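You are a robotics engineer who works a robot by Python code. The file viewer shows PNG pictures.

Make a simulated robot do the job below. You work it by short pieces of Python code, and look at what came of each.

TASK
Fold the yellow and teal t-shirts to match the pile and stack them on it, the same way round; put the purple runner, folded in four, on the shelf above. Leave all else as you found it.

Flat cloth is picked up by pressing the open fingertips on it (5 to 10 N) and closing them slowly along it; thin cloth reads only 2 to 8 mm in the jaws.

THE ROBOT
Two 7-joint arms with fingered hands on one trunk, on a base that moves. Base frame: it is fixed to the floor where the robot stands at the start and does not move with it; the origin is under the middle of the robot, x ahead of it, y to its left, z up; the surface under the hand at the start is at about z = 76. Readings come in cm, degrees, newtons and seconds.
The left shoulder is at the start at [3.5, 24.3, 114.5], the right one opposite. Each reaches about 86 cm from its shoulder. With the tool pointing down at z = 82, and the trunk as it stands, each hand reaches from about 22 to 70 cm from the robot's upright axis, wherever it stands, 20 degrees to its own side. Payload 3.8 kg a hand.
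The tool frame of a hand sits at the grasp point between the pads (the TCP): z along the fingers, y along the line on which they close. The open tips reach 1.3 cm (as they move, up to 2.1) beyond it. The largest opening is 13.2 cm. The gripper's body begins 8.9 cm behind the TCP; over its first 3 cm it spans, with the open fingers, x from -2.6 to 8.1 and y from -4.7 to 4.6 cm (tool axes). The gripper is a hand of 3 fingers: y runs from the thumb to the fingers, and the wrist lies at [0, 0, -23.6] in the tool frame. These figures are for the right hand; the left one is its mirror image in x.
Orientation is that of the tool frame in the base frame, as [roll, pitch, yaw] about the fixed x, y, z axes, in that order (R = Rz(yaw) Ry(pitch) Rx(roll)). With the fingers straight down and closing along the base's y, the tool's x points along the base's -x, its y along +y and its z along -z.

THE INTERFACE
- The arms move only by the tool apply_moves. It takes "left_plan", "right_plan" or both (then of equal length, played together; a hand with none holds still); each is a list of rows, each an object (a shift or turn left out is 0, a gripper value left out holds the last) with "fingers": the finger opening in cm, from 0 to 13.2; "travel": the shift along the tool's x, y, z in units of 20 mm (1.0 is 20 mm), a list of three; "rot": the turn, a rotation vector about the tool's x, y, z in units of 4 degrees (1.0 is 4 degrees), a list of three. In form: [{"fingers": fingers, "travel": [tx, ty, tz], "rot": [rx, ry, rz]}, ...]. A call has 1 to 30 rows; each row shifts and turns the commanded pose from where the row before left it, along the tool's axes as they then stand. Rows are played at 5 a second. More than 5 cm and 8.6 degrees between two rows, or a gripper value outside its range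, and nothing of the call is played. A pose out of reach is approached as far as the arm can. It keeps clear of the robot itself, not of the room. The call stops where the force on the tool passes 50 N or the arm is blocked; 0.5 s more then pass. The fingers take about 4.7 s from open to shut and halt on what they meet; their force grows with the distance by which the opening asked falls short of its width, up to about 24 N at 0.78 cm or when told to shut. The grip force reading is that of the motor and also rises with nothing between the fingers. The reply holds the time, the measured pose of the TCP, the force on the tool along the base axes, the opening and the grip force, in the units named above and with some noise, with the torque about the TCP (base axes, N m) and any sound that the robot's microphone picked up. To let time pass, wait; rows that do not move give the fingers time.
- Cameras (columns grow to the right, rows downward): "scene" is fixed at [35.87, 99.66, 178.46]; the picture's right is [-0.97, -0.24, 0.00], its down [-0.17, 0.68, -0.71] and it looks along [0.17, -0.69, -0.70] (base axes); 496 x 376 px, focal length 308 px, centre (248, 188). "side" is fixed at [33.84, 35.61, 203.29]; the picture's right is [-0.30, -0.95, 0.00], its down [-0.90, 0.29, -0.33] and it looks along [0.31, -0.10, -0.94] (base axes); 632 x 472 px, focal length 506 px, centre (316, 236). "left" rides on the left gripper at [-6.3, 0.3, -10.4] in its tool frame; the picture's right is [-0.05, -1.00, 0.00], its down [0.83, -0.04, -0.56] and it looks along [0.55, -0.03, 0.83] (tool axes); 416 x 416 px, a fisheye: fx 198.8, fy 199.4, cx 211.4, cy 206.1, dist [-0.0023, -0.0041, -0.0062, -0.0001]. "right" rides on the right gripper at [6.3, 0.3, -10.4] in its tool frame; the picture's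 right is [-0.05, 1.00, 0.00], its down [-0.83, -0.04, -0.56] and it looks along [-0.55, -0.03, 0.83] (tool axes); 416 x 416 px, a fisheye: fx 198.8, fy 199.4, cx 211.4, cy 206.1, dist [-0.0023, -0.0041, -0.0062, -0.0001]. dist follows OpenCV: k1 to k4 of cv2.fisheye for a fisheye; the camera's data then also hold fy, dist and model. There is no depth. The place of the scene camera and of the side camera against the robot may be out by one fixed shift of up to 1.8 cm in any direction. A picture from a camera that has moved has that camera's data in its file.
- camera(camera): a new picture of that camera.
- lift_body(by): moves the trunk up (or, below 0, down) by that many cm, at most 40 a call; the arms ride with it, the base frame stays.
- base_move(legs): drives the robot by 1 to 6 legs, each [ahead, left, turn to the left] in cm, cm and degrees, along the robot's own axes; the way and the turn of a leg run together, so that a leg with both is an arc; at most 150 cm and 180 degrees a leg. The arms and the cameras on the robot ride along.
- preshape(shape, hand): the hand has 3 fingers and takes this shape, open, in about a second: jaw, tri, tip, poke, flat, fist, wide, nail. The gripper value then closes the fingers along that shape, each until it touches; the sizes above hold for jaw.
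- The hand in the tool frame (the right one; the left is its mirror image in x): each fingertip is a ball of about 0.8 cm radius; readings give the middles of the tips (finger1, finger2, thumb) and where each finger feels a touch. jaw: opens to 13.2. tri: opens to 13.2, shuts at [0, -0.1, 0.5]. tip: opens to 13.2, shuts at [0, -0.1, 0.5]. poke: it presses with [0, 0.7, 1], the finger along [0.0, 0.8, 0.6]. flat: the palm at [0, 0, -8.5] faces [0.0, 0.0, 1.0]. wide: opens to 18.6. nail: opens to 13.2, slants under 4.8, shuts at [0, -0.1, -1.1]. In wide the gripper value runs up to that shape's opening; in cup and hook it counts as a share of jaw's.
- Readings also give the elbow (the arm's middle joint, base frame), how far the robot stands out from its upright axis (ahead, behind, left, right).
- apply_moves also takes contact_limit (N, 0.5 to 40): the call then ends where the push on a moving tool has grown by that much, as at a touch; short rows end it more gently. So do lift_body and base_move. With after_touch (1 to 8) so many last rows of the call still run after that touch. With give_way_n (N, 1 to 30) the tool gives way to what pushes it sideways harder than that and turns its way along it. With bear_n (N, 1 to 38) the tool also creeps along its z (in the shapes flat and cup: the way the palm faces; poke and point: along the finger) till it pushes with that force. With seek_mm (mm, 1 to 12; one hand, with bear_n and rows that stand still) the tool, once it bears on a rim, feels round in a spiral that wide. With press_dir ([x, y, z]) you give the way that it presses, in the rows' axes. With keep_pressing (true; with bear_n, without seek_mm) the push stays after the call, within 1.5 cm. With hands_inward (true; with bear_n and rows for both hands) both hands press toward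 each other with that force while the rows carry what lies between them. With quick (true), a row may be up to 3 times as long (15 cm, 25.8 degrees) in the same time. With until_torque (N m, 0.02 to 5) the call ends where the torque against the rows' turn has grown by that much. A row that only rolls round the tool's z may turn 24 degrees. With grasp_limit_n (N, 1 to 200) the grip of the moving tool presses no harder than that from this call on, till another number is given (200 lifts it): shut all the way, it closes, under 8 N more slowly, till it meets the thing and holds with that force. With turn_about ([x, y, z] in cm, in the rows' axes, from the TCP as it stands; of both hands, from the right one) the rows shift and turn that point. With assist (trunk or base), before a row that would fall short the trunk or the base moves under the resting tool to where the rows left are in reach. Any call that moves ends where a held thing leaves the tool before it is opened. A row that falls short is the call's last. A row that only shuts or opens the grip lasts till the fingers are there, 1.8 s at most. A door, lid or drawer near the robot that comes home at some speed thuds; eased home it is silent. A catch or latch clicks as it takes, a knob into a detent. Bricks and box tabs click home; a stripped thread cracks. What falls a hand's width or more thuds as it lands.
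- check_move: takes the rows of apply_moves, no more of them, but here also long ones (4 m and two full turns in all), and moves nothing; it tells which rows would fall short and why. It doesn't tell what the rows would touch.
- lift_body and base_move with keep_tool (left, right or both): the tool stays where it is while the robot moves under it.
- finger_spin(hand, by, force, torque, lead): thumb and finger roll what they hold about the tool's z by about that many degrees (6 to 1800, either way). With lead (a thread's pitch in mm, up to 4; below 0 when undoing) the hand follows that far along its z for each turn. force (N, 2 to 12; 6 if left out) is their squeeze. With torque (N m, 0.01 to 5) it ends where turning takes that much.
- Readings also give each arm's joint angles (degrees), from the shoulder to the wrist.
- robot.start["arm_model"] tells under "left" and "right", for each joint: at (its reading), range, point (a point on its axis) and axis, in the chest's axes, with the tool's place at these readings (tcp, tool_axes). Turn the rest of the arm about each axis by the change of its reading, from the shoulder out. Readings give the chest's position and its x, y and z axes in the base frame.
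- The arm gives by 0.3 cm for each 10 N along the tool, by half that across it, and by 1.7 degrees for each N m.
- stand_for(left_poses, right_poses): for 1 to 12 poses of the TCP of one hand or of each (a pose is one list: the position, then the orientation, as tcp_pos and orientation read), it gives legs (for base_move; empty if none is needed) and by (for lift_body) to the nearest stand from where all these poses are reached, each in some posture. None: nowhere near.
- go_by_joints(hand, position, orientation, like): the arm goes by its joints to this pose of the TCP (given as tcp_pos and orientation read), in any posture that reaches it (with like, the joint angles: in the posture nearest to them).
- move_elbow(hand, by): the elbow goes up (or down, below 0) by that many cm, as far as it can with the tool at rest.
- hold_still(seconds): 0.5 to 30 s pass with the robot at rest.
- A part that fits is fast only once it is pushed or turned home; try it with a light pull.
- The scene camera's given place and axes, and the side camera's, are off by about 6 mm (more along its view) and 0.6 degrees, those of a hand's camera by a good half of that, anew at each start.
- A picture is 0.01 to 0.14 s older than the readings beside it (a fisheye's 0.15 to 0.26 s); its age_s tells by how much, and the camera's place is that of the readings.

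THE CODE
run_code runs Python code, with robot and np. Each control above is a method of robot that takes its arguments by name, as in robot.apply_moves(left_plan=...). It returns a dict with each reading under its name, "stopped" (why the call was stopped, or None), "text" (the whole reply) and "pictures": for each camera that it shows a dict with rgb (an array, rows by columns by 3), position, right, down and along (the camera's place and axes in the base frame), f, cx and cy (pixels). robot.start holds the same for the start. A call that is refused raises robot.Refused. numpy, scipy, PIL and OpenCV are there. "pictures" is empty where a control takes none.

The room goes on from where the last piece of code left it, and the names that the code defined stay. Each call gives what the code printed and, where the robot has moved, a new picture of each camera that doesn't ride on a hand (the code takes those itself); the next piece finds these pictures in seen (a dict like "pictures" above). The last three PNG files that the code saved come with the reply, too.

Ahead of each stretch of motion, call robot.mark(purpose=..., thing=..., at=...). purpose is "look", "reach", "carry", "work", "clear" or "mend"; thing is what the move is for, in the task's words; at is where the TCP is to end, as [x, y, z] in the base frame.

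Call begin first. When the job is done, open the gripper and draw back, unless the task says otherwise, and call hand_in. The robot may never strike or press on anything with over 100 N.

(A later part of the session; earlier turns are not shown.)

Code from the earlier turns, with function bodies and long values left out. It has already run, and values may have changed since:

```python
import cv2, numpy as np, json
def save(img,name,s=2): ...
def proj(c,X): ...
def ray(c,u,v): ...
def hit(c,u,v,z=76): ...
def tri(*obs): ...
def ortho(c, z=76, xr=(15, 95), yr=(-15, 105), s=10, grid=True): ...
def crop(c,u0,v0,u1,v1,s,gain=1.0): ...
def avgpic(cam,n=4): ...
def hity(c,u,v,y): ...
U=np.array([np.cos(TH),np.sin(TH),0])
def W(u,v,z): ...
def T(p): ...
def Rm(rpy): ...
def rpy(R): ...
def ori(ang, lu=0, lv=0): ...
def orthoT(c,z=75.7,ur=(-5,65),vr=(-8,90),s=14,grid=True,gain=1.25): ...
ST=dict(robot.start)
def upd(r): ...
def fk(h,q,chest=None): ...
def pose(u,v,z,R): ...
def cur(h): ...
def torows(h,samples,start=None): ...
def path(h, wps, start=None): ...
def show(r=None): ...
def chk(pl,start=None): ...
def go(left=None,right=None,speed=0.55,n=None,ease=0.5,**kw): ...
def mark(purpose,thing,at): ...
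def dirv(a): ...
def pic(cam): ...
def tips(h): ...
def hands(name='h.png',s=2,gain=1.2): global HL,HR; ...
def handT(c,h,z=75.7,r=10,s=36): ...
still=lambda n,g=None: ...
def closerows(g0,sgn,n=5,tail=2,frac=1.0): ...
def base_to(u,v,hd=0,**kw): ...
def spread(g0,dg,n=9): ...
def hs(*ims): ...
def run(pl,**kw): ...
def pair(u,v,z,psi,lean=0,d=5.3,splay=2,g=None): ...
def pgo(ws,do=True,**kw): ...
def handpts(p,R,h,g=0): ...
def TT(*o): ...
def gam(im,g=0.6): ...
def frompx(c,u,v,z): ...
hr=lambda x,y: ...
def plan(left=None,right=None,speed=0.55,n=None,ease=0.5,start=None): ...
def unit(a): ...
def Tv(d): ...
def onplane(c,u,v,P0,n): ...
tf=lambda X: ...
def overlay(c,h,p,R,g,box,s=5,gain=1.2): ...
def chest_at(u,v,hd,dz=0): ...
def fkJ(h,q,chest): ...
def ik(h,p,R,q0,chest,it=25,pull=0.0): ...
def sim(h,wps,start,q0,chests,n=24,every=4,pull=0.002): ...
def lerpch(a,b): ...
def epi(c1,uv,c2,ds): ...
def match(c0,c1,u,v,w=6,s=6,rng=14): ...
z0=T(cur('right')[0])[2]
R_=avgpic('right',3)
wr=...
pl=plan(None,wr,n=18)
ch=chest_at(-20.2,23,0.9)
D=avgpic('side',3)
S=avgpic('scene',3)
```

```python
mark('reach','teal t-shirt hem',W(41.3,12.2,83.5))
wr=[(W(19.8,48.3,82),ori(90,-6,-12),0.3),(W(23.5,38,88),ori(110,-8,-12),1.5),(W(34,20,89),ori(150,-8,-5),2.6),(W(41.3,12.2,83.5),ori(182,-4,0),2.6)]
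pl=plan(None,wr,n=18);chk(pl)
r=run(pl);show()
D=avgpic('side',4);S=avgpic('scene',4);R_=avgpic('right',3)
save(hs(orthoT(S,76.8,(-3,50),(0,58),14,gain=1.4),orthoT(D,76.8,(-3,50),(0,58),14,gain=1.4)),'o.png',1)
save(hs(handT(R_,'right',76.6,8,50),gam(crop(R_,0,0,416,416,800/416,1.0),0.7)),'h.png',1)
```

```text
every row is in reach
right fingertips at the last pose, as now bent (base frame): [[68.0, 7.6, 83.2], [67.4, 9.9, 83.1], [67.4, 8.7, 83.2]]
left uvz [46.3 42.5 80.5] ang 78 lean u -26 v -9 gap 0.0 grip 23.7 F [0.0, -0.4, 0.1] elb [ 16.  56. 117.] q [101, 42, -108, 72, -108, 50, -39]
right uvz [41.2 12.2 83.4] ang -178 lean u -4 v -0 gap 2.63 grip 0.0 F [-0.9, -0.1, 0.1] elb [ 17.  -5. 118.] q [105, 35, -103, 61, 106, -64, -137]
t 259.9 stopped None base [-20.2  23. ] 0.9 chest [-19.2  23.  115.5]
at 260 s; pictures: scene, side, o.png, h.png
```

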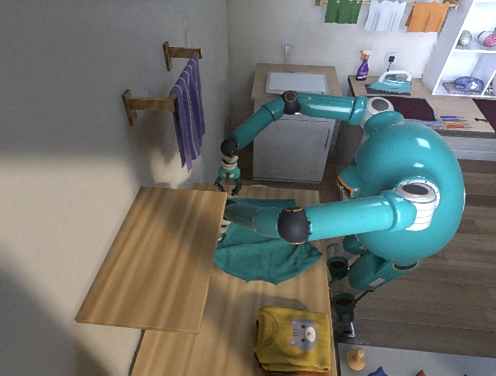

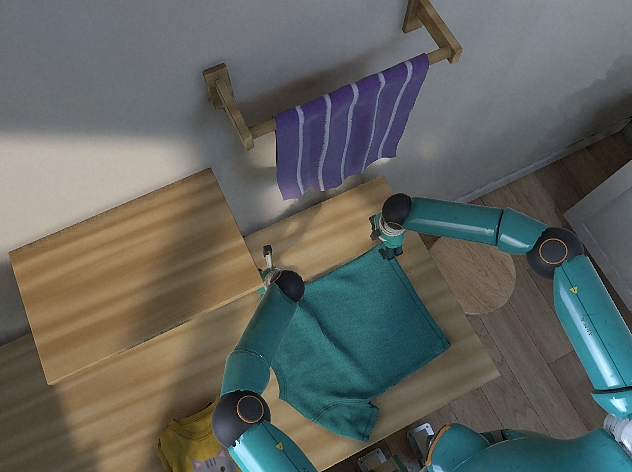

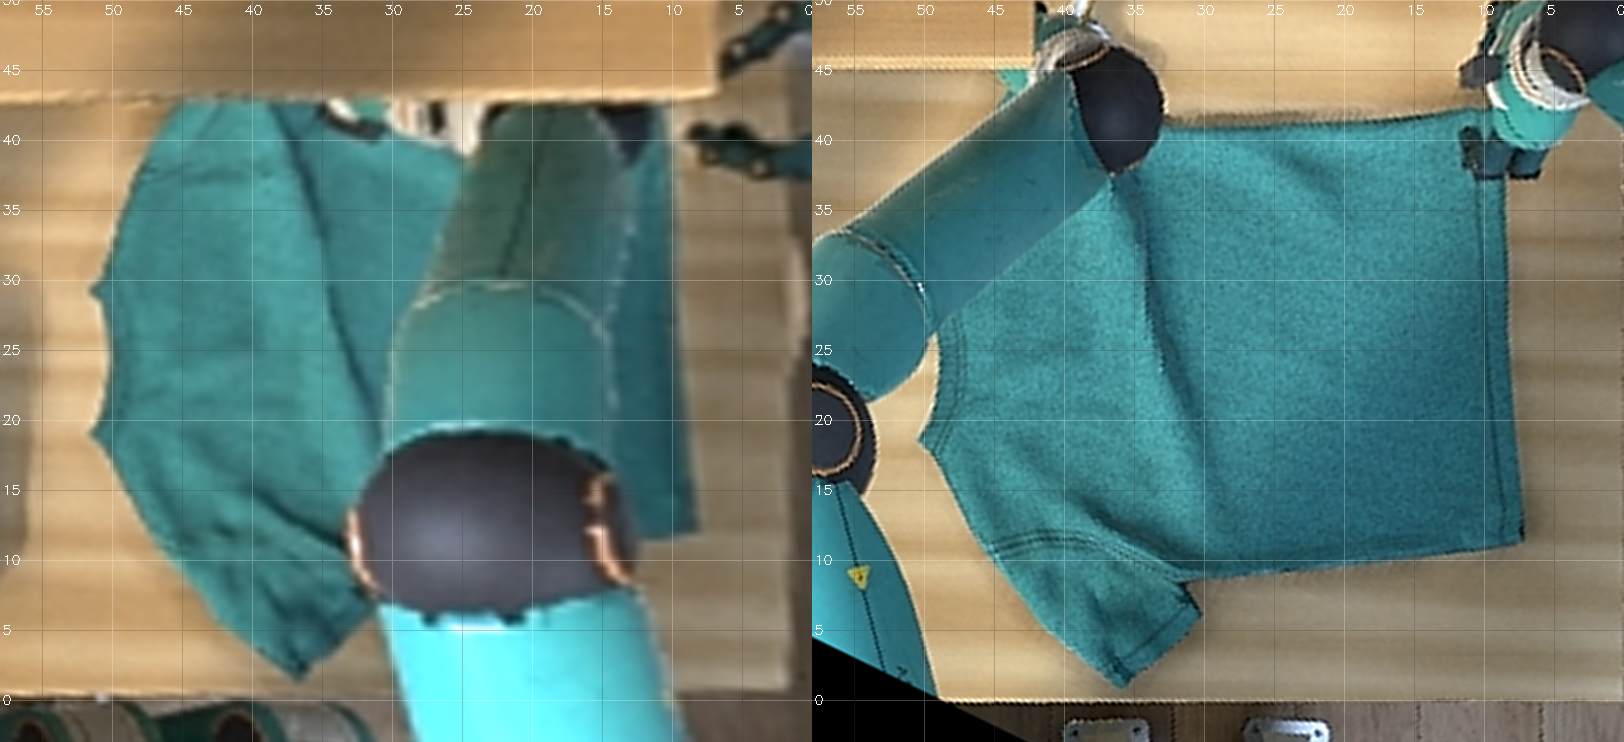

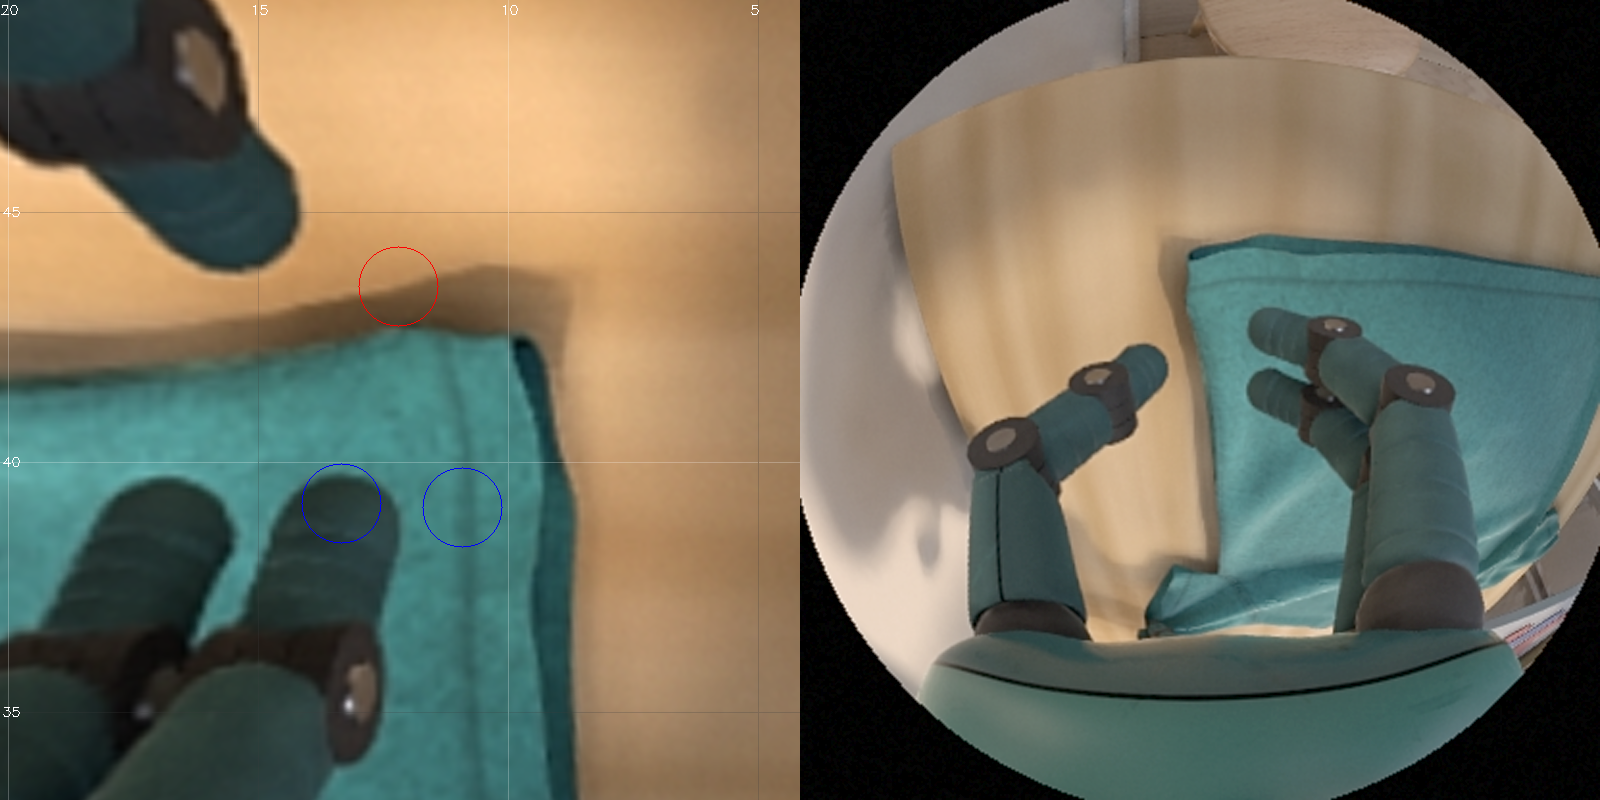

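```python
mark('reach','teal t-shirt hem',W(42,11.9,77.9))
pl=plan(None,[(W(42.0,11.9,78.1),ori(183,-1,0),2.7)],n=5);chk(pl)
r=run(pl)
r=upd(robot.apply_moves(right_plan=still(4,2.7),bear_n=7));show()
r=upd(robot.apply_moves(right_plan=closerows(2.7,+1,frac=0.7),bear_n=7));show()
R_=avgpic('right',3)
save(gam(crop(R_,110,90,310,290,4,1.0),0.7),'r.png',1)
```

```text
every row is in reach
right fingertips at the last pose, as now bent (base frame): [[66.4, 6.9, 77.6], [65.9, 9.3, 77.6], [70.4, 9.0, 77.8]]
left uvz [46.3 42.5 80.5] ang 78 lean u -26 v -9 gap 0.0 grip 23.9 F [0.0, -0.4, -0.2] elb [ 16.  56. 117.] q [101, 42, -108, 72, -108, 50, -39]
right uvz [41.9 11.9 77.8] ang -177 lean u -1 v 0 gap 2.81 grip 0.1 F [-1.8, -0.9, 8.5] elb [ 17.  -2. 113.] q [98, 27, -102, 45, 109, -65, -148]
t 262.2 stopped None base [-20.2  23. ] 0.9 chest [-19.3  23.  115.5]
left uvz [46.3 42.5 80.5] ang 78 lean u -26 v -9 gap 0.0 grip 24.0 F [0.0, -0.4, 0.0] elb [ 16.  56. 117.] q [101, 42, -108, 72, -108, 50, -39]
right uvz [41.2 11.9 78. ] ang -177 lean u -1 v 0 gap 0.0 grip 17.4 F [-2.9, -0.2, 9.3] elb [ 17.  -3. 113.] q [99, 29, -103, 50, 108, -64, -145]
t 264.1 stopped None base [-20.2  23. ] 0.9 chest [-19.3  23.  115.5]
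at 264 s; pictures: scene, side, r.png
```

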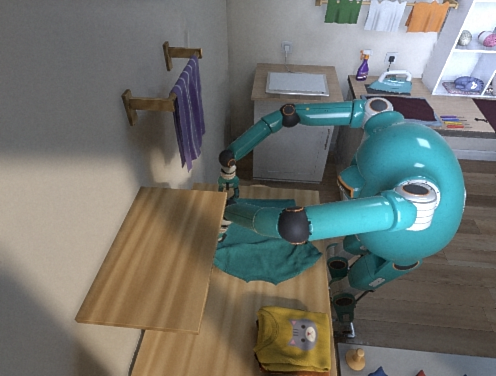

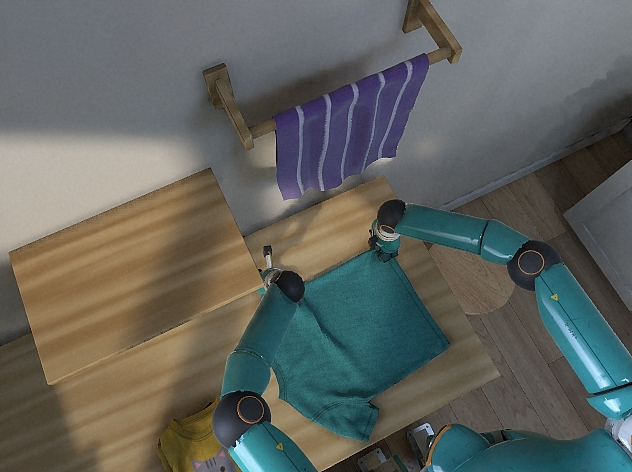

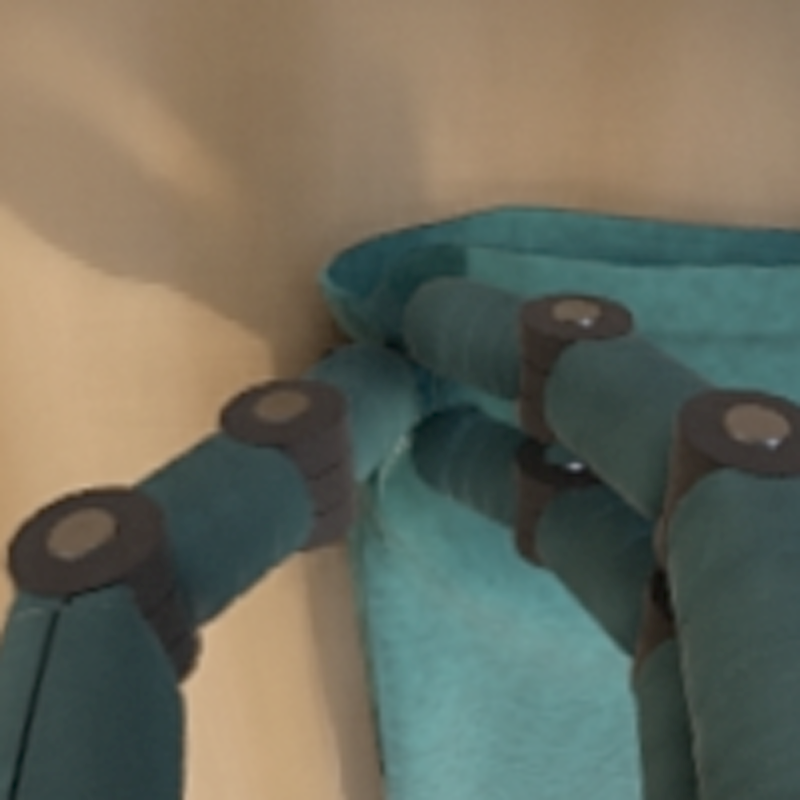

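```python
mark('work','teal t-shirt far side',W(30.5,11.1,79.3))
r=go([(W(44.3,42.3,84.5),ori(80,-26,-8),0)],[(W(40.0,11.8,81),ori(183,-7,0),0)],n=4);show()
R_=avgpic('right',3)
save(gam(crop(R_,110,90,310,290,4,1.0),0.7),'r.png',1)
```

```text
left uvz [44.3 42.2 84.6] ang 83 lean u -26 v -9 gap 0.0 grip 23.9 F [0.2, -0.5, -0.2] elb [ 15.  58. 120.] q [105, 47, -107, 81, -107, 54, -32]
right uvz [40.  11.7 80.5] ang -177 lean u -7 v -0 gap 0.0 grip 24.0 F [-0.5, 0.2, 0.4] elb [ 17.  -6. 117.] q [104, 37, -105, 68, 100, -58, -131]
t 265.6 stopped None base [-20.2  23. ] 0.9 chest [-19.2  23.  115.5]
at 266 s; pictures: scene, side, r.png
```

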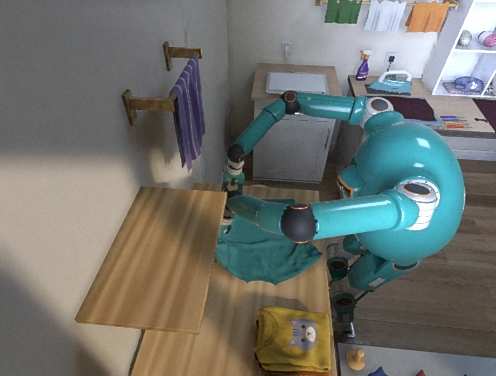

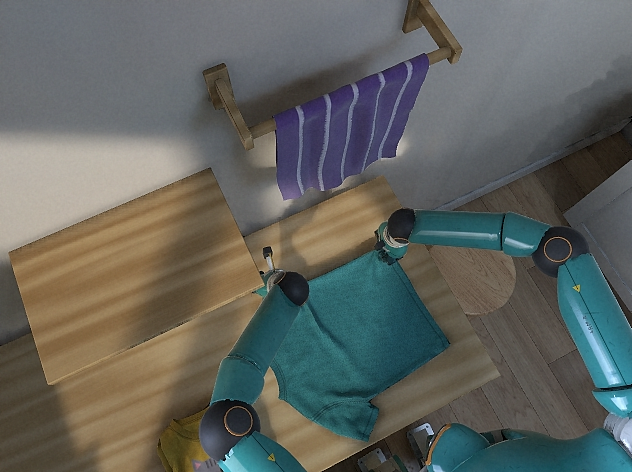

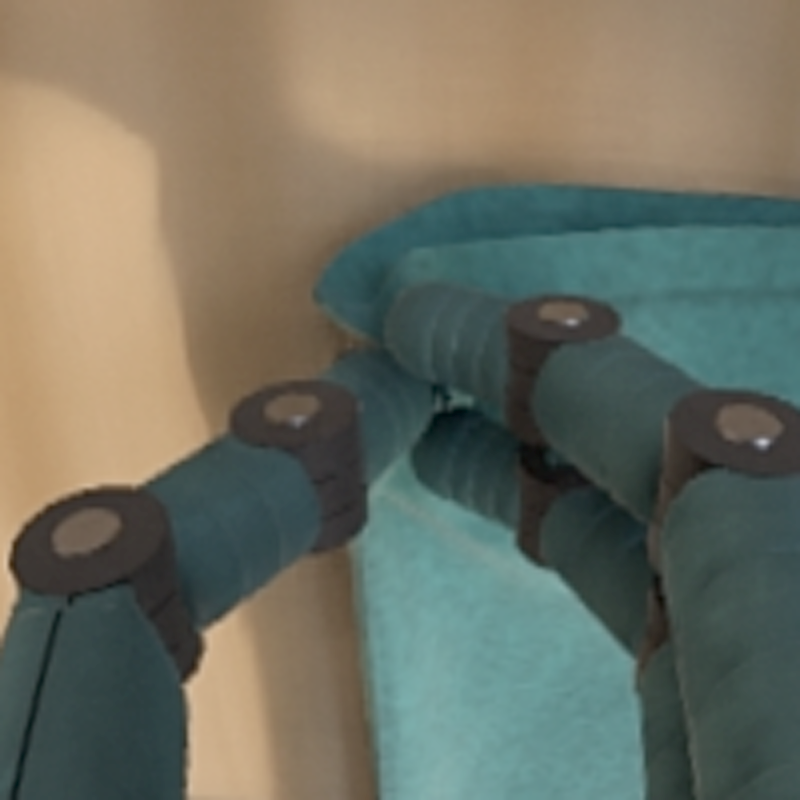

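```python
wl=[(W(38,42,88.8),ori(84,-25,-7),0),(W(30,41.4,88.3),ori(86,-24,-6),0),(W(24.2,41,84),ori(88,-24,-5),0),(W(21.2,40.7,80.3),ori(88,-24,-5),0)]
wr=[(W(37.5,11.6,82.4),ori(183,-14,0),0),(W(34.3,11.4,82.4),ori(183,-22,0),0),(W(31.6,11.2,81),ori(184,-28,0),0),(W(30.2,11.1,79.4),ori(184,-31,0),0)]
pl=plan(wl,wr,n=14);chk(pl)
r=run(pl);show()
D=avgpic('side',4);S=avgpic('scene',4);R_=avgpic('right',3);L_=avgpic('left',3)
save(hs(orthoT(S,77,(-3,50),(0,58),14,gain=1.4),orthoT(D,77,(-3,50),(0,58),14,gain=1.4)),'o.png',1)
save(hs(gam(crop(L_,0,0,416,416,2,1.0),0.7),gam(crop(R_,0,0,416,416,2,1.0),0.7)),'h.png',1)
```

```text
every row is in reach
left fingertips at the last pose, as now bent (base frame): [[44.7, 34.6, 80.3], [42.5, 34.4, 79.2], [43.7, 33.5, 79.8]]
right fingertips at the last pose, as now bent (base frame): [[56.8, 4.8, 78.8], [56.1, 7.1, 78.5], [57.3, 6.1, 79.3]]
left uvz [21.2 40.8 80.2] ang 89 lean u -24 v -5 gap 0.0 grip 23.9 F [0.3, -0.2, 0.2] elb [ 12.  64. 118.] q [99, 58, -110, 131, -136, 69, 18]
right uvz [30.2 11.1 79.4] ang -175 lean u -31 v -0 gap 0.0 grip 24.2 F [-0.5, 0.1, 0.5] elb [ 16. -11. 120.] q [107, 46, -117, 114, 42, -56, -68]
t 269.1 stopped None base [-20.2  23. ] 0.9 chest [-19.2  23.  115.5]
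at 269 s; pictures: scene, side, o.png, h.png
```

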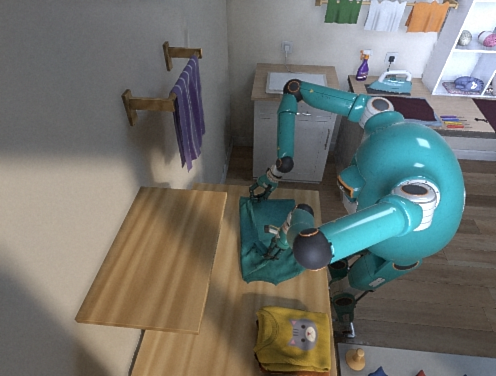

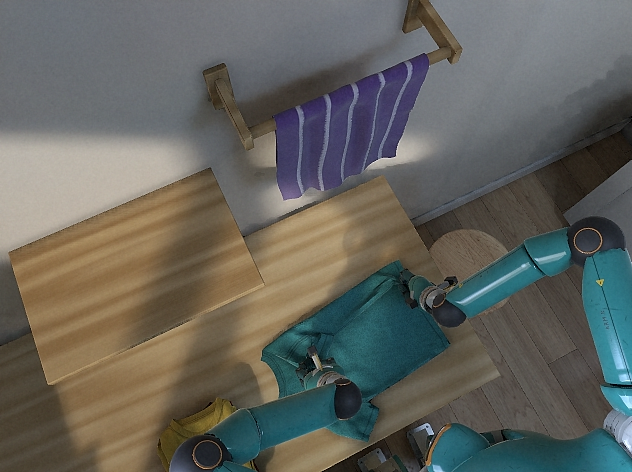

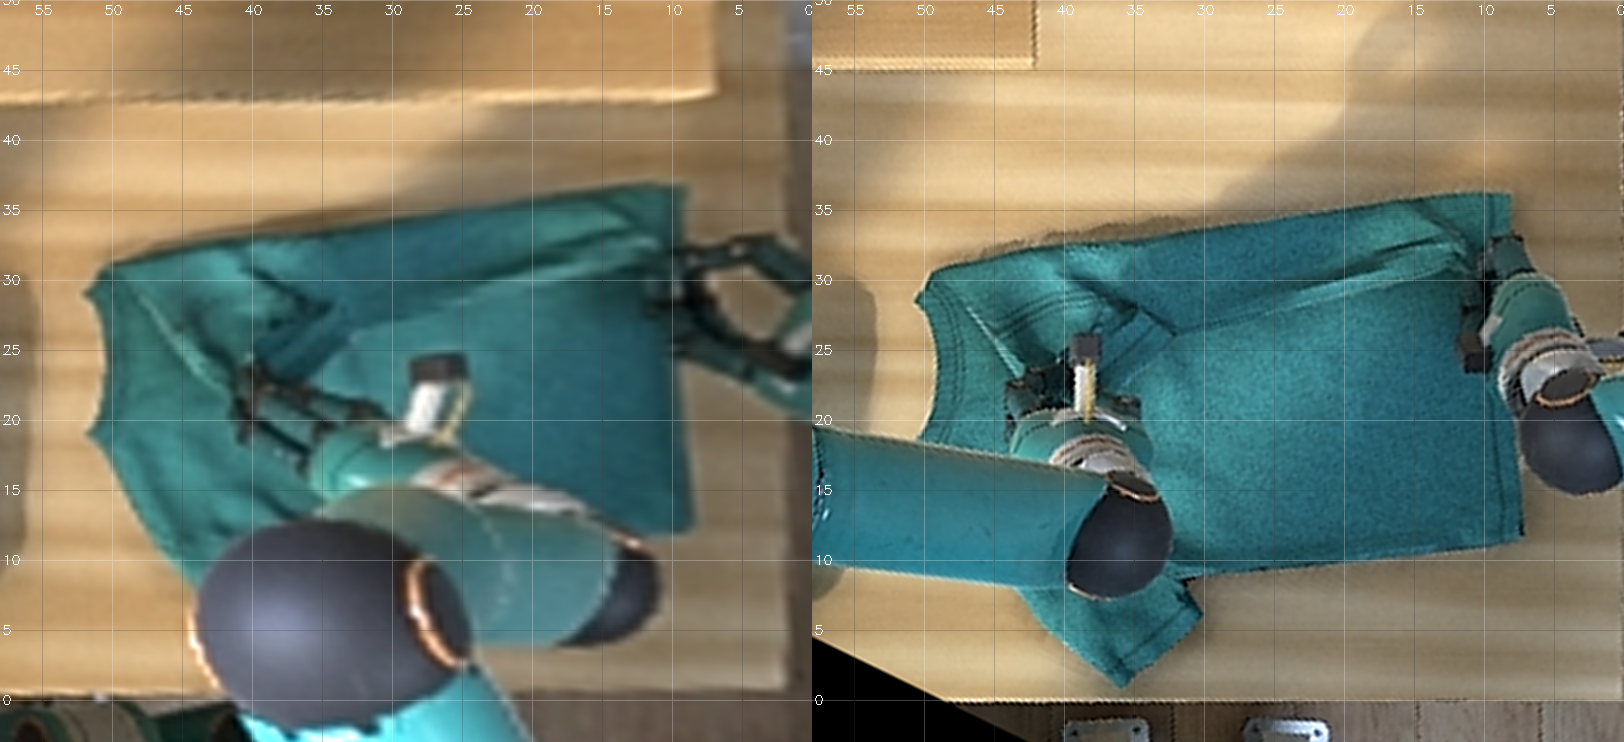

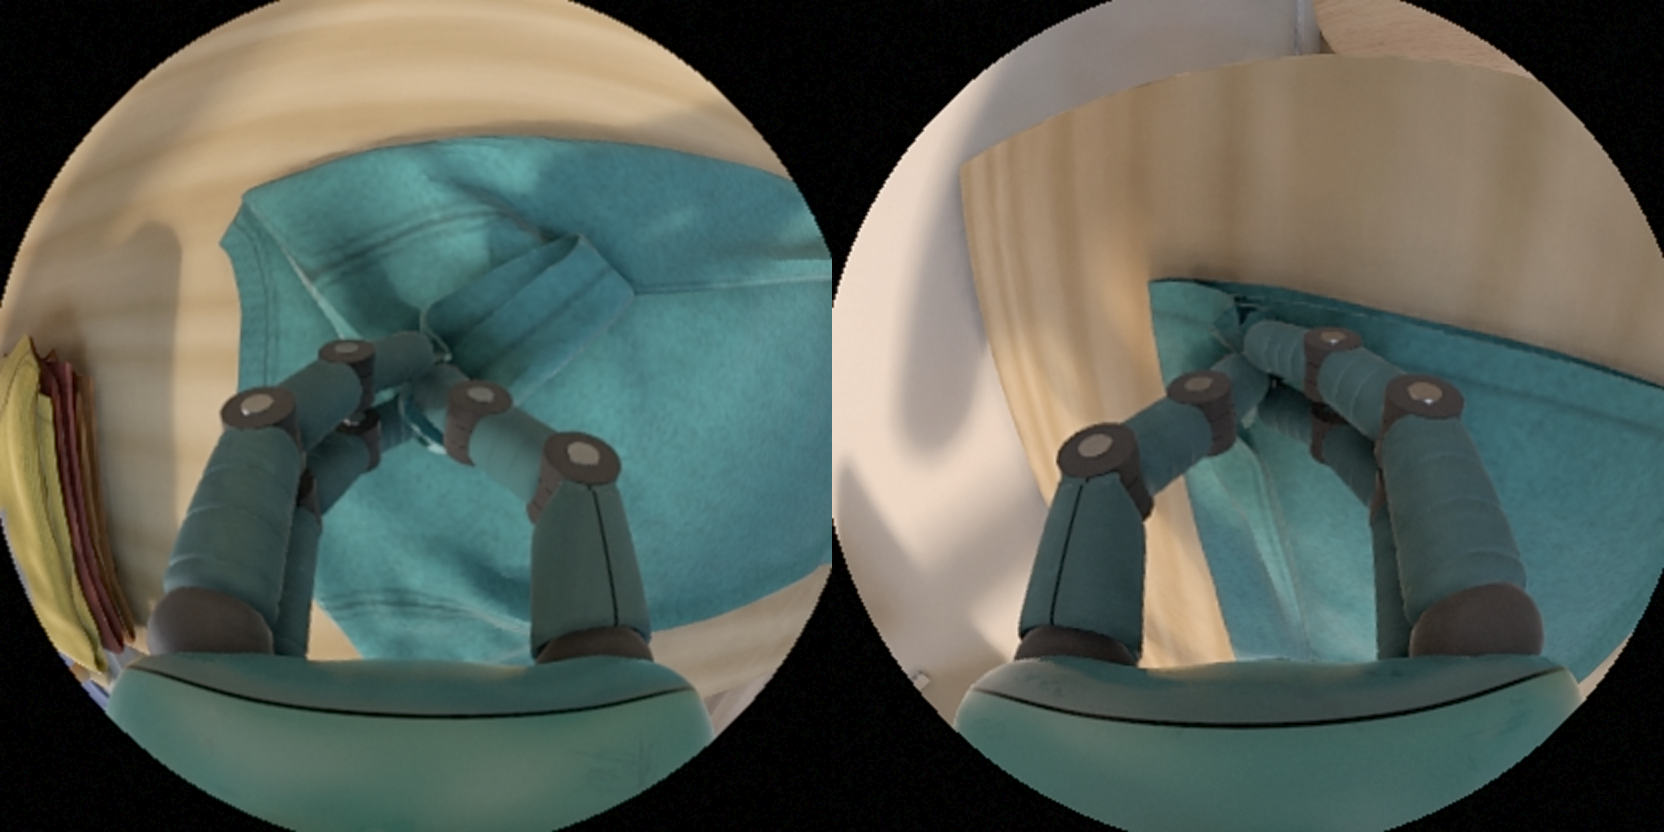

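```python
r=go([(W(22.4,41.5,79.8),ori(88,-27,-3),0)],[(W(28.6,11.0,79.0),ori(184,-33,0),0)],n=3)
mark('clear','teal t-shirt far side',W(22,11,85))
r=go([(W(22.4,41.5,79.8),ori(88,-27,-3),2.6)],[(W(28.0,11.0,79.1),ori(184,-33,0),2.2)],n=5,ease=0)
r=go([(W(21.2,41.6,82),ori(88,-24,-3),2.8),(W(19,42,87),ori(80,-15,-3),2.8)],[(W(25.5,10.9,79.7),ori(184,-30,0),2.4),(W(22.5,10.8,82),ori(180,-24,0),2.6),(W(20,10.8,87),ori(170,-15,0),2.6)],n=8)
show()
D=avgpic('side',4);S=avgpic('scene',4);R_=avgpic('right',3);L_=avgpic('left',3)
save(hs(orthoT(S,77,(-3,50),(0,58),14,gain=1.4),orthoT(D,77,(-3,50),(0,58),14,gain=1.4)),'o.png',1)
save(hs(gam(crop(L_,0,0,416,416,2,1.0),0.7),gam(crop(R_,0,0,416,416,2,1.0),0.7)),'h.png',1)
```

```text
left uvz [19.  41.9 87. ] ang 80 lean u -15 v -3 gap 2.92 grip 0.0 F [0.1, -0.2, 0.0] elb [  9.  66. 125.] q [112, 67, -110, 135, -113, 64, -4]
right uvz [20.  10.9 87. ] ang 169 lean u -15 v -0 gap 2.59 grip 0.0 F [-0.7, 0.1, 0.3] elb [ 13. -14. 126.] q [116, 56, -111, 130, 69, -60, -65]
t 273.7 stopped None base [-20.2  23. ] 0.9 chest [-19.2  23.  115.5]
at 274 s; pictures: scene, side, o.png, h.png
```

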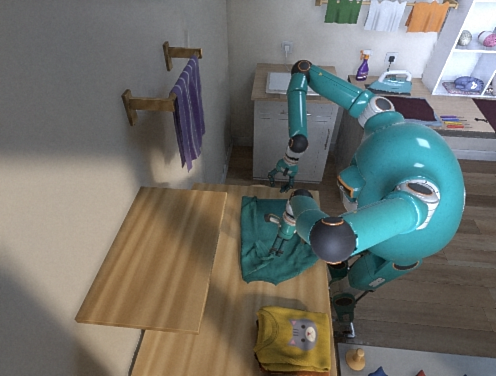

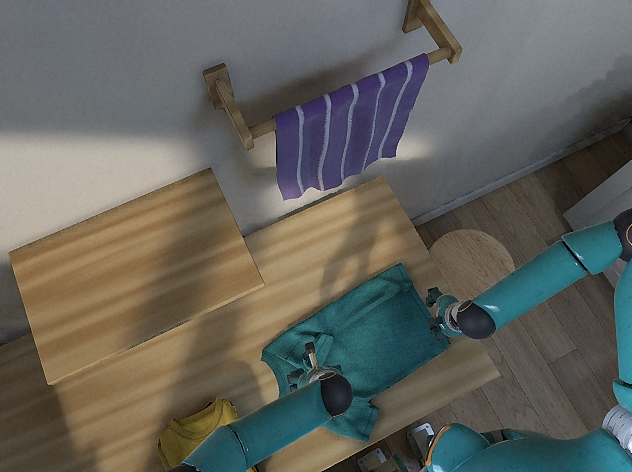

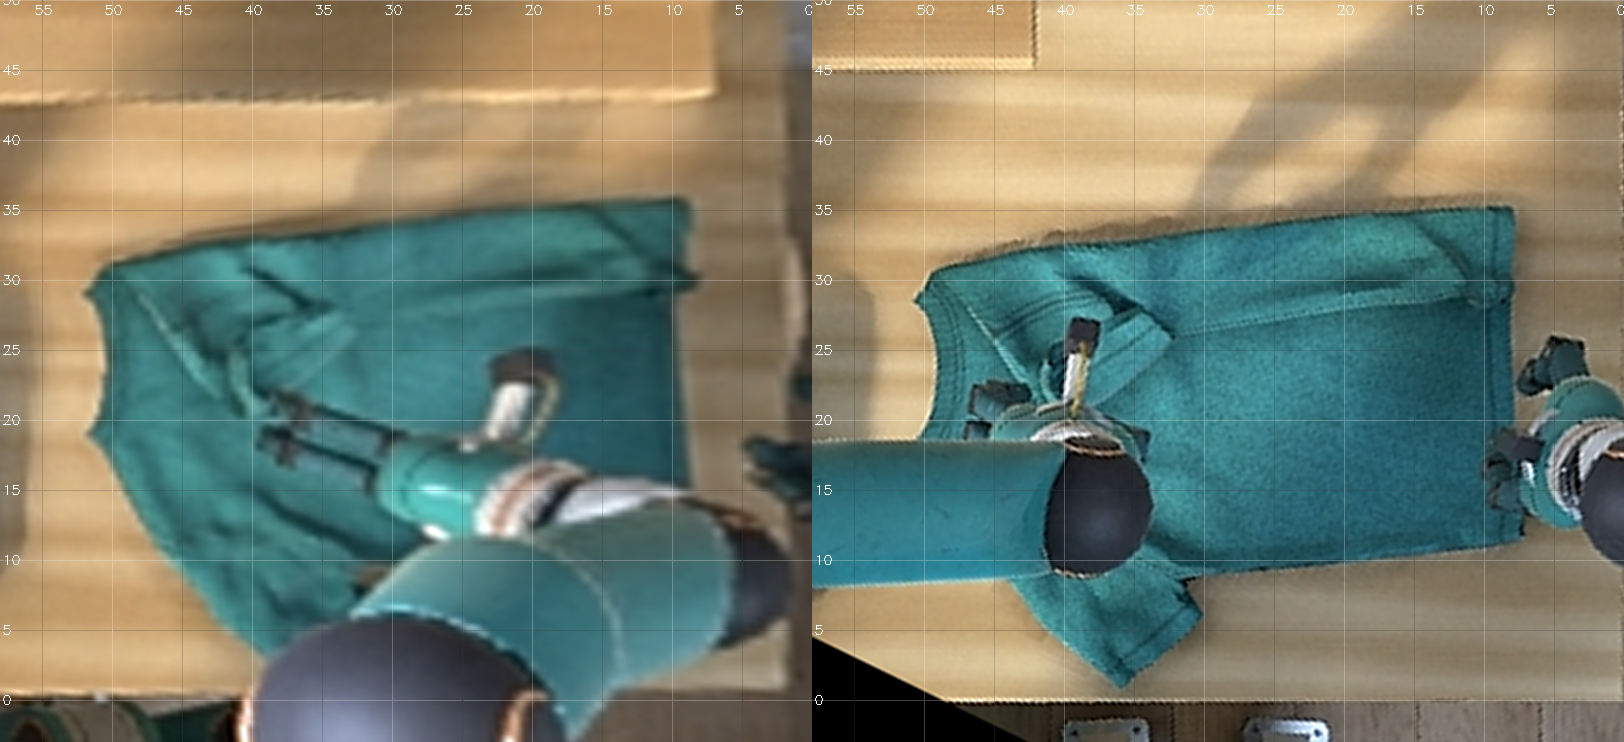

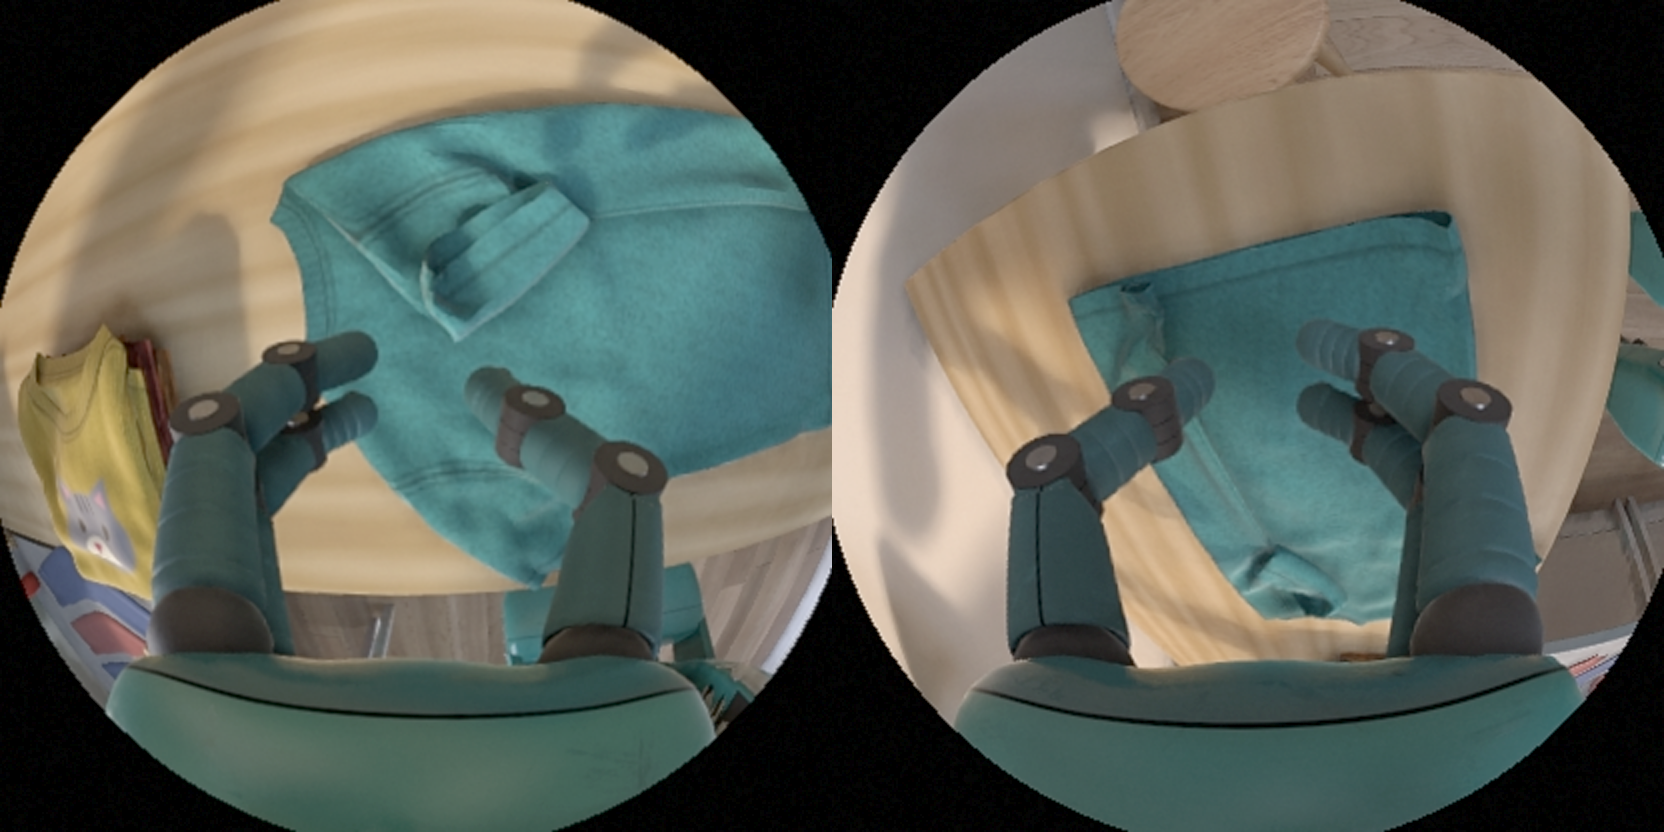

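```python
print([j['range'] for j in robot.start['arm_model']['right']['joints']] if 'joints' in robot.start['arm_model']['right'] else robot.start['arm_model']['right'].keys())
ch=chest_at(-22.4,23,0.9)
dp=-2.2*U
wl=[(W(10,39.5,88),ori(45,-3,0),2.6),(W(2.2,36.9,84),ori(4,2,0),2.6)]
wr=[(W(15,10.6,88.5),ori(115,-6,0),2.6),(W(12.5,10.4,87),ori(55,0,0),2.6),(W(11.4,10.3,84),ori(5,1,0),2.6)]
for h,w,end in (('left',wl,[(W(1.8,36.9,78),ori(4,1,0),0),(W(15,37.5,88),ori(4,14,0),0),(W(28,38.5,80),ori(4,25,0),0)]),('right',wr,[(W(11.4,10.3,78),ori(5,1,0),0),(W(18,10.8,82.5),ori(5,15,0),0),(W(24,11,79.2),ori(5,32,0),0)])):
    p,R=cur(h)
    sim(h,w+end,(p+dp,R),np.array(ST[h+'_joint angles'],float),ch,n=40,every=4)
```

```text
dict_keys(['at', 'range', 'point', 'axis', 'slides', 'tcp', 'tool_axes'])
  l 3 [14. 41. 88.] [115, 68, -110, 137, -106, 62, -19] err 0.0 0 elb [  7.  66. 126.] wr [ 10.  41. 111.]
  l 7 [12. 40. 88.] [116, 67, -109, 138, -100, 61, -33] err 0.0 0 elb [  7.  66. 126.] wr [  9.  40. 112.]
  l 11 [ 9. 39. 88.] [116, 65, -109, 140, -98, 61, -44] err 0.0 0 elb [  7.  65. 126.] wr [  8.  39. 112.]
  l 15 [ 5. 38. 87.] [122, 60, -117, 144, -100, 55, -50] err 0.0 0 elb [  9.  62. 128.] wr [  5.  38. 111.]
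  l 19 [ 3. 37. 85.] [147, 30, -147, 144, -116, 18, -35] err 0.2 0 elb [  8.  45. 137.] wr [  4.  37. 109.]
  l 23 [ 2. 37. 79.] [133, 26, -145, 141, -137, 27, -22] err 0.0 0 elb [ 12.  44. 130.] wr [  2.  37. 102.]
  l 27 [ 5. 37. 82.] [138, 33, -146, 134, -91, 19, -72] err 0.0 0 elb [ 11.  47. 133.] wr [  8.  37. 105.]
  l 31 [14. 37. 88.] [137, 46, -137, 115, -49, 44, -122] err 0.0 0 elb [  9.  54. 134.] wr [ 19.  37. 111.]
  l 35 [21. 38. 86.] [124, 44, -128, 92, -44, 61, -134] err 0.0 0 elb [ 12.  54. 127.] wr [ 29.  38. 109.]
  l 39 [28. 38. 80.] [106, 31, -121, 54, -41, 78, -149] err 0.0 0 elb [ 15.  50. 117.] wr [ 38.  39. 101.]
  r 3 [17. 11. 88.] [116, 58, -107, 131, 76, -63, -48] err 0.0 0 elb [ 11. -15. 126.] wr [ 12.  11. 111.]
  r 7 [16. 11. 88.] [115, 60, -104, 131, 81, -65, -32] err 0.0 0 elb [ 11. -16. 125.] wr [ 12.  11. 112.]
  r 11 [15. 11. 88.] [113, 61, -102, 130, 84, -65, -14] err 0.0 0 elb [ 10. -16. 125.] wr [ 12.  11. 112.]
  r 15 [14. 10. 88.] [111, 60, -101, 130, 86, -67, 6] err 0.0 0 elb [ 11. -16. 124.] wr [ 12.  11. 112.]
  r 19 [13. 10. 87.] [109, 60, -100, 130, 87, -67, 26] err 0.0 0 elb [ 11. -17. 123.] wr [ 12.  11. 111.]
  r 23 [12. 10. 87.] [107, 61, -99, 130, 86, -67, 46] err 0.0 0 elb [ 11. -17. 122.] wr [ 12.  10. 110.]
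  r 27 [12. 10. 86.] [105, 60, -98, 131, 85, -67, 68] err 0.0 0 elb [ 11. -17. 121.] wr [ 12.  10. 110.]
  r 31 [11. 10. 84.] [102, 59, -98, 130, 82, -67, 89] err 0.0 0 elb [ 11. -17. 120.] wr [ 12.  10. 108.]
  r 35 [16. 11. 82.] [99, 54, -97, 110, 98, -68, 69] err 0.0 0 elb [ 12. -15. 117.] wr [ 21.  11. 105.]
  r 39 [24. 11. 79.] [94, 34, -94, 59, 118, -90, 35] err 0.0 0 elb [ 15.  -6. 111.] wr [37. 11. 99.]
at 274 s; pictures: none, as the robot has not moved
```

```python
print(np.round(robot.start['arm_model']['left']['range']).tolist())
mark('reach','teal t-shirt near side',W(2.2,36.9,84))
r=base_to(-24,23,0.9)
wl=[(W(8.5,39,87.5),ori(42,-4,0),2.6),(W(2.2,36.9,83.5),ori(6,2,0),2.6)]
wr=[(W(14,10.6,88),ori(115,-6,0),2.6),(W(12.3,10.4,86.5),ori(55,0,0),2.6),(W(11.4,10.3,83.5),ori(5,1,0),2.6)]
pl=plan(wl,wr,n=21);chk(pl)
r=run(pl);show()
R_=avgpic('right',3);L_=avgpic('left',3)
save(hs(handT(L_,'left',76.6,8,50),handT(R_,'right',76.6,8,50)),'o.png',1)
```

```text
[[-66.0, 170.0], [-23.0, 147.0], [-147.0, 147.0], [2.0, 144.0], [-164.0, 164.0], [-115.0, 115.0], [-172.0, 172.0]]
leg [-3.8  0.1  0. ] None
every row is in reach
left fingertips at the last pose, as now bent (base frame): [[27.5, 26.8, 82.9], [26.9, 29.1, 82.9], [22.9, 26.8, 83.2]]
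right fingertips at the last pose, as now bent (base frame): [[39.9, 4.1, 83.0], [40.4, 1.8, 83.0], [36.0, 1.9, 83.1]]
left uvz [ 2.1 36.9 83.5] ang 6 lean u 2 v -0 gap 2.59 grip 0.0 F [0.3, -0.2, 0.4] elb [ 10.  61. 124.] q [112, 55, -114, 142, -106, 57, -63]
right uvz [11.3 10.3 83.5] ang 5 lean u 1 v 0 gap 2.59 grip 0.1 F [-0.9, -0.1, 0.5] elb [ 10. -16. 121.] q [106, 57, -104, 126, 83, -63, 86]
t 280.6 stopped None base [-23.5  22.8] 0.6 chest [-23.   23.1 115.4]
at 281 s; pictures: scene, side, o.png
```

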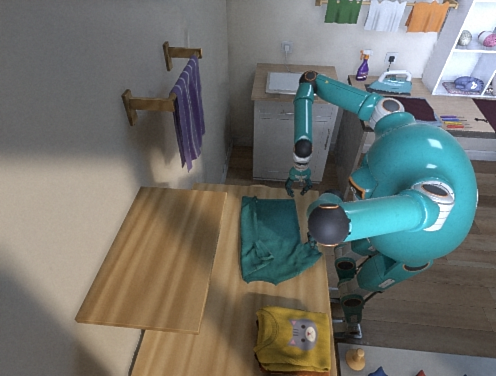

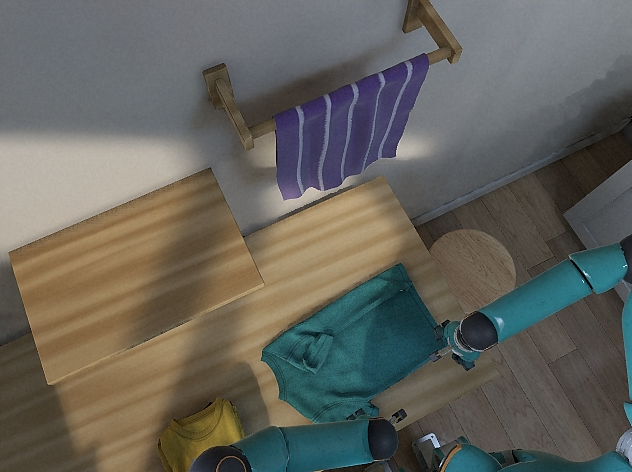

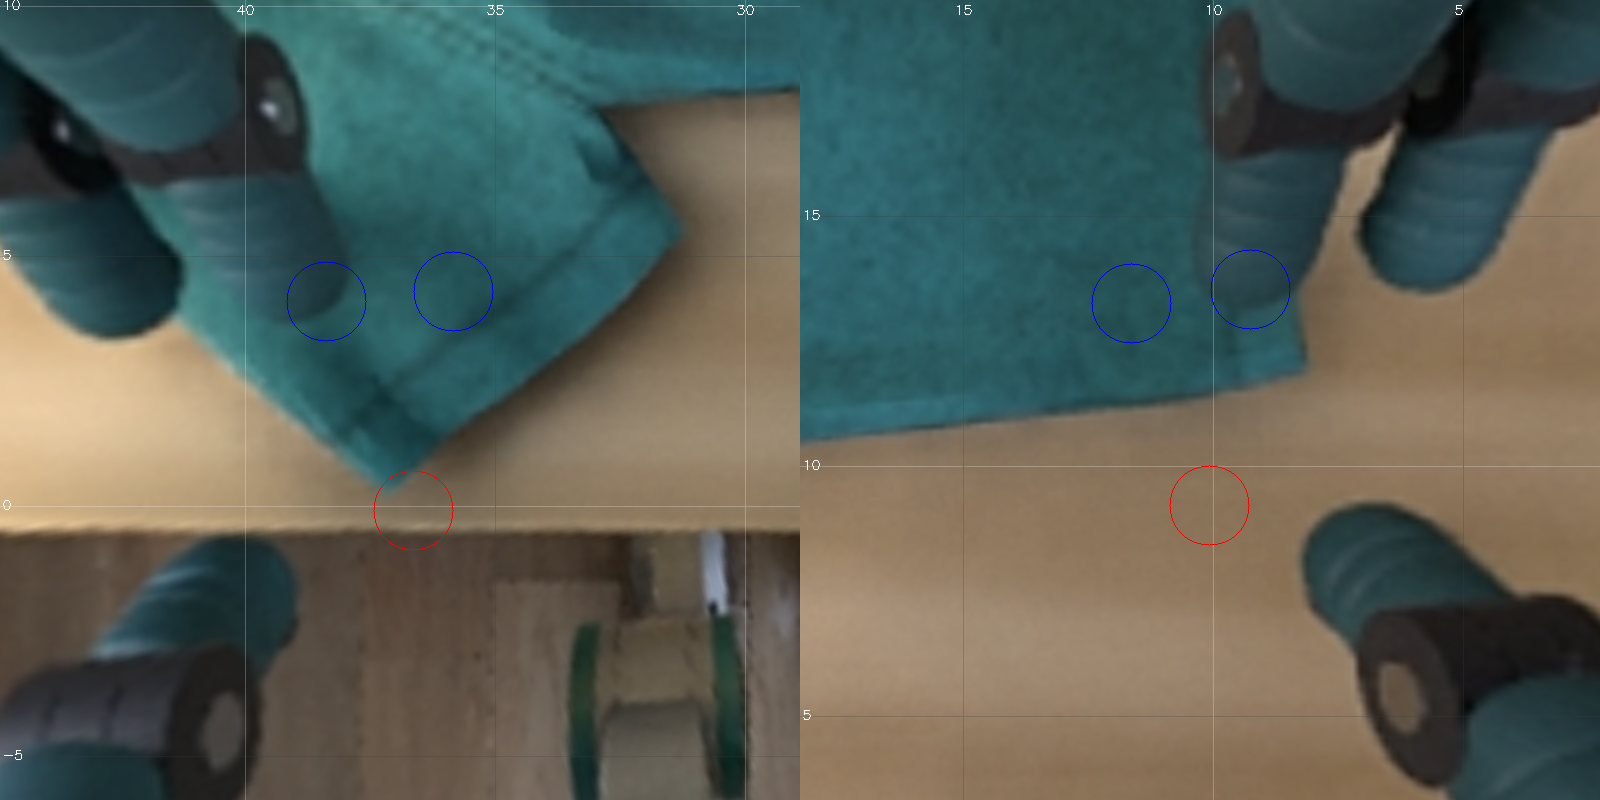

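```python
mark('reach','teal t-shirt near side',W(2,36.8,77.9))
pl=plan([(W(2.0,36.8,78.1),ori(6,1,0),3.1)],[(W(12.1,10.8,78.1),ori(6,0,0),3.1)],n=5);chk(pl)
r=run(pl)
r=upd(robot.apply_moves(left_plan=still(4,3.1),right_plan=still(4,3.1),bear_n=7));show()
r=upd(robot.apply_moves(left_plan=closerows(3.1,+1,n=6,frac=0.55),right_plan=closerows(3.1,+1,n=6,frac=0.65),bear_n=7));show()
R_=avgpic('right',3);L_=avgpic('left',3)
save(hs(gam(crop(L_,110,90,310,290,4,1.0),0.7),gam(crop(R_,110,90,310,290,4,1.0),0.7)),'r.png',1)
```

```text
every row is in reach
left fingertips at the last pose, as now bent (base frame): [[27.3, 26.7, 77.4], [26.7, 29.0, 77.4], [22.9, 26.8, 77.7]]
right fingertips at the last pose, as now bent (base frame): [[40.5, 4.8, 77.5], [41.1, 2.5, 77.5], [36.7, 2.6, 77.7]]
left uvz [ 2.  36.8 77.7] ang 6 lean u 1 v -0 gap 3.17 grip 0.0 F [0.2, 0.4, 5.1] elb [ 11.  60. 119.] q [104, 50, -117, 138, -118, 57, -58]
right uvz [12.1 10.9 77.8] ang 6 lean u -0 v -0 gap 3.1 grip 0.1 F [0.5, -1.4, 8.8] elb [ 11. -14. 118.] q [100, 51, -107, 120, 75, -59, 88]
t 283.4 stopped None base [-23.5  22.8] 0.6 chest [-23.1  23.  115.5]
left uvz [ 2.6 36.8 77.4] ang 6 lean u 1 v 0 gap 0.94 grip 23.6 F [-1.9, 0.0, 9.2] elb [ 11.  60. 119.] q [104, 50, -118, 136, -117, 56, -60]
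right uvz [13.1 11.1 77.9] ang 6 lean u -0 v -0 gap 0.0 grip 23.4 F [1.2, 0.7, 8.3] elb [ 11. -14. 118.] q [100, 51, -106, 118, 77, -59, 86]
t 285.5 stopped None base [-23.5  22.8] 0.6 chest [-23.2  23.1 115.5]
at 286 s; pictures: scene, side, r.png
```

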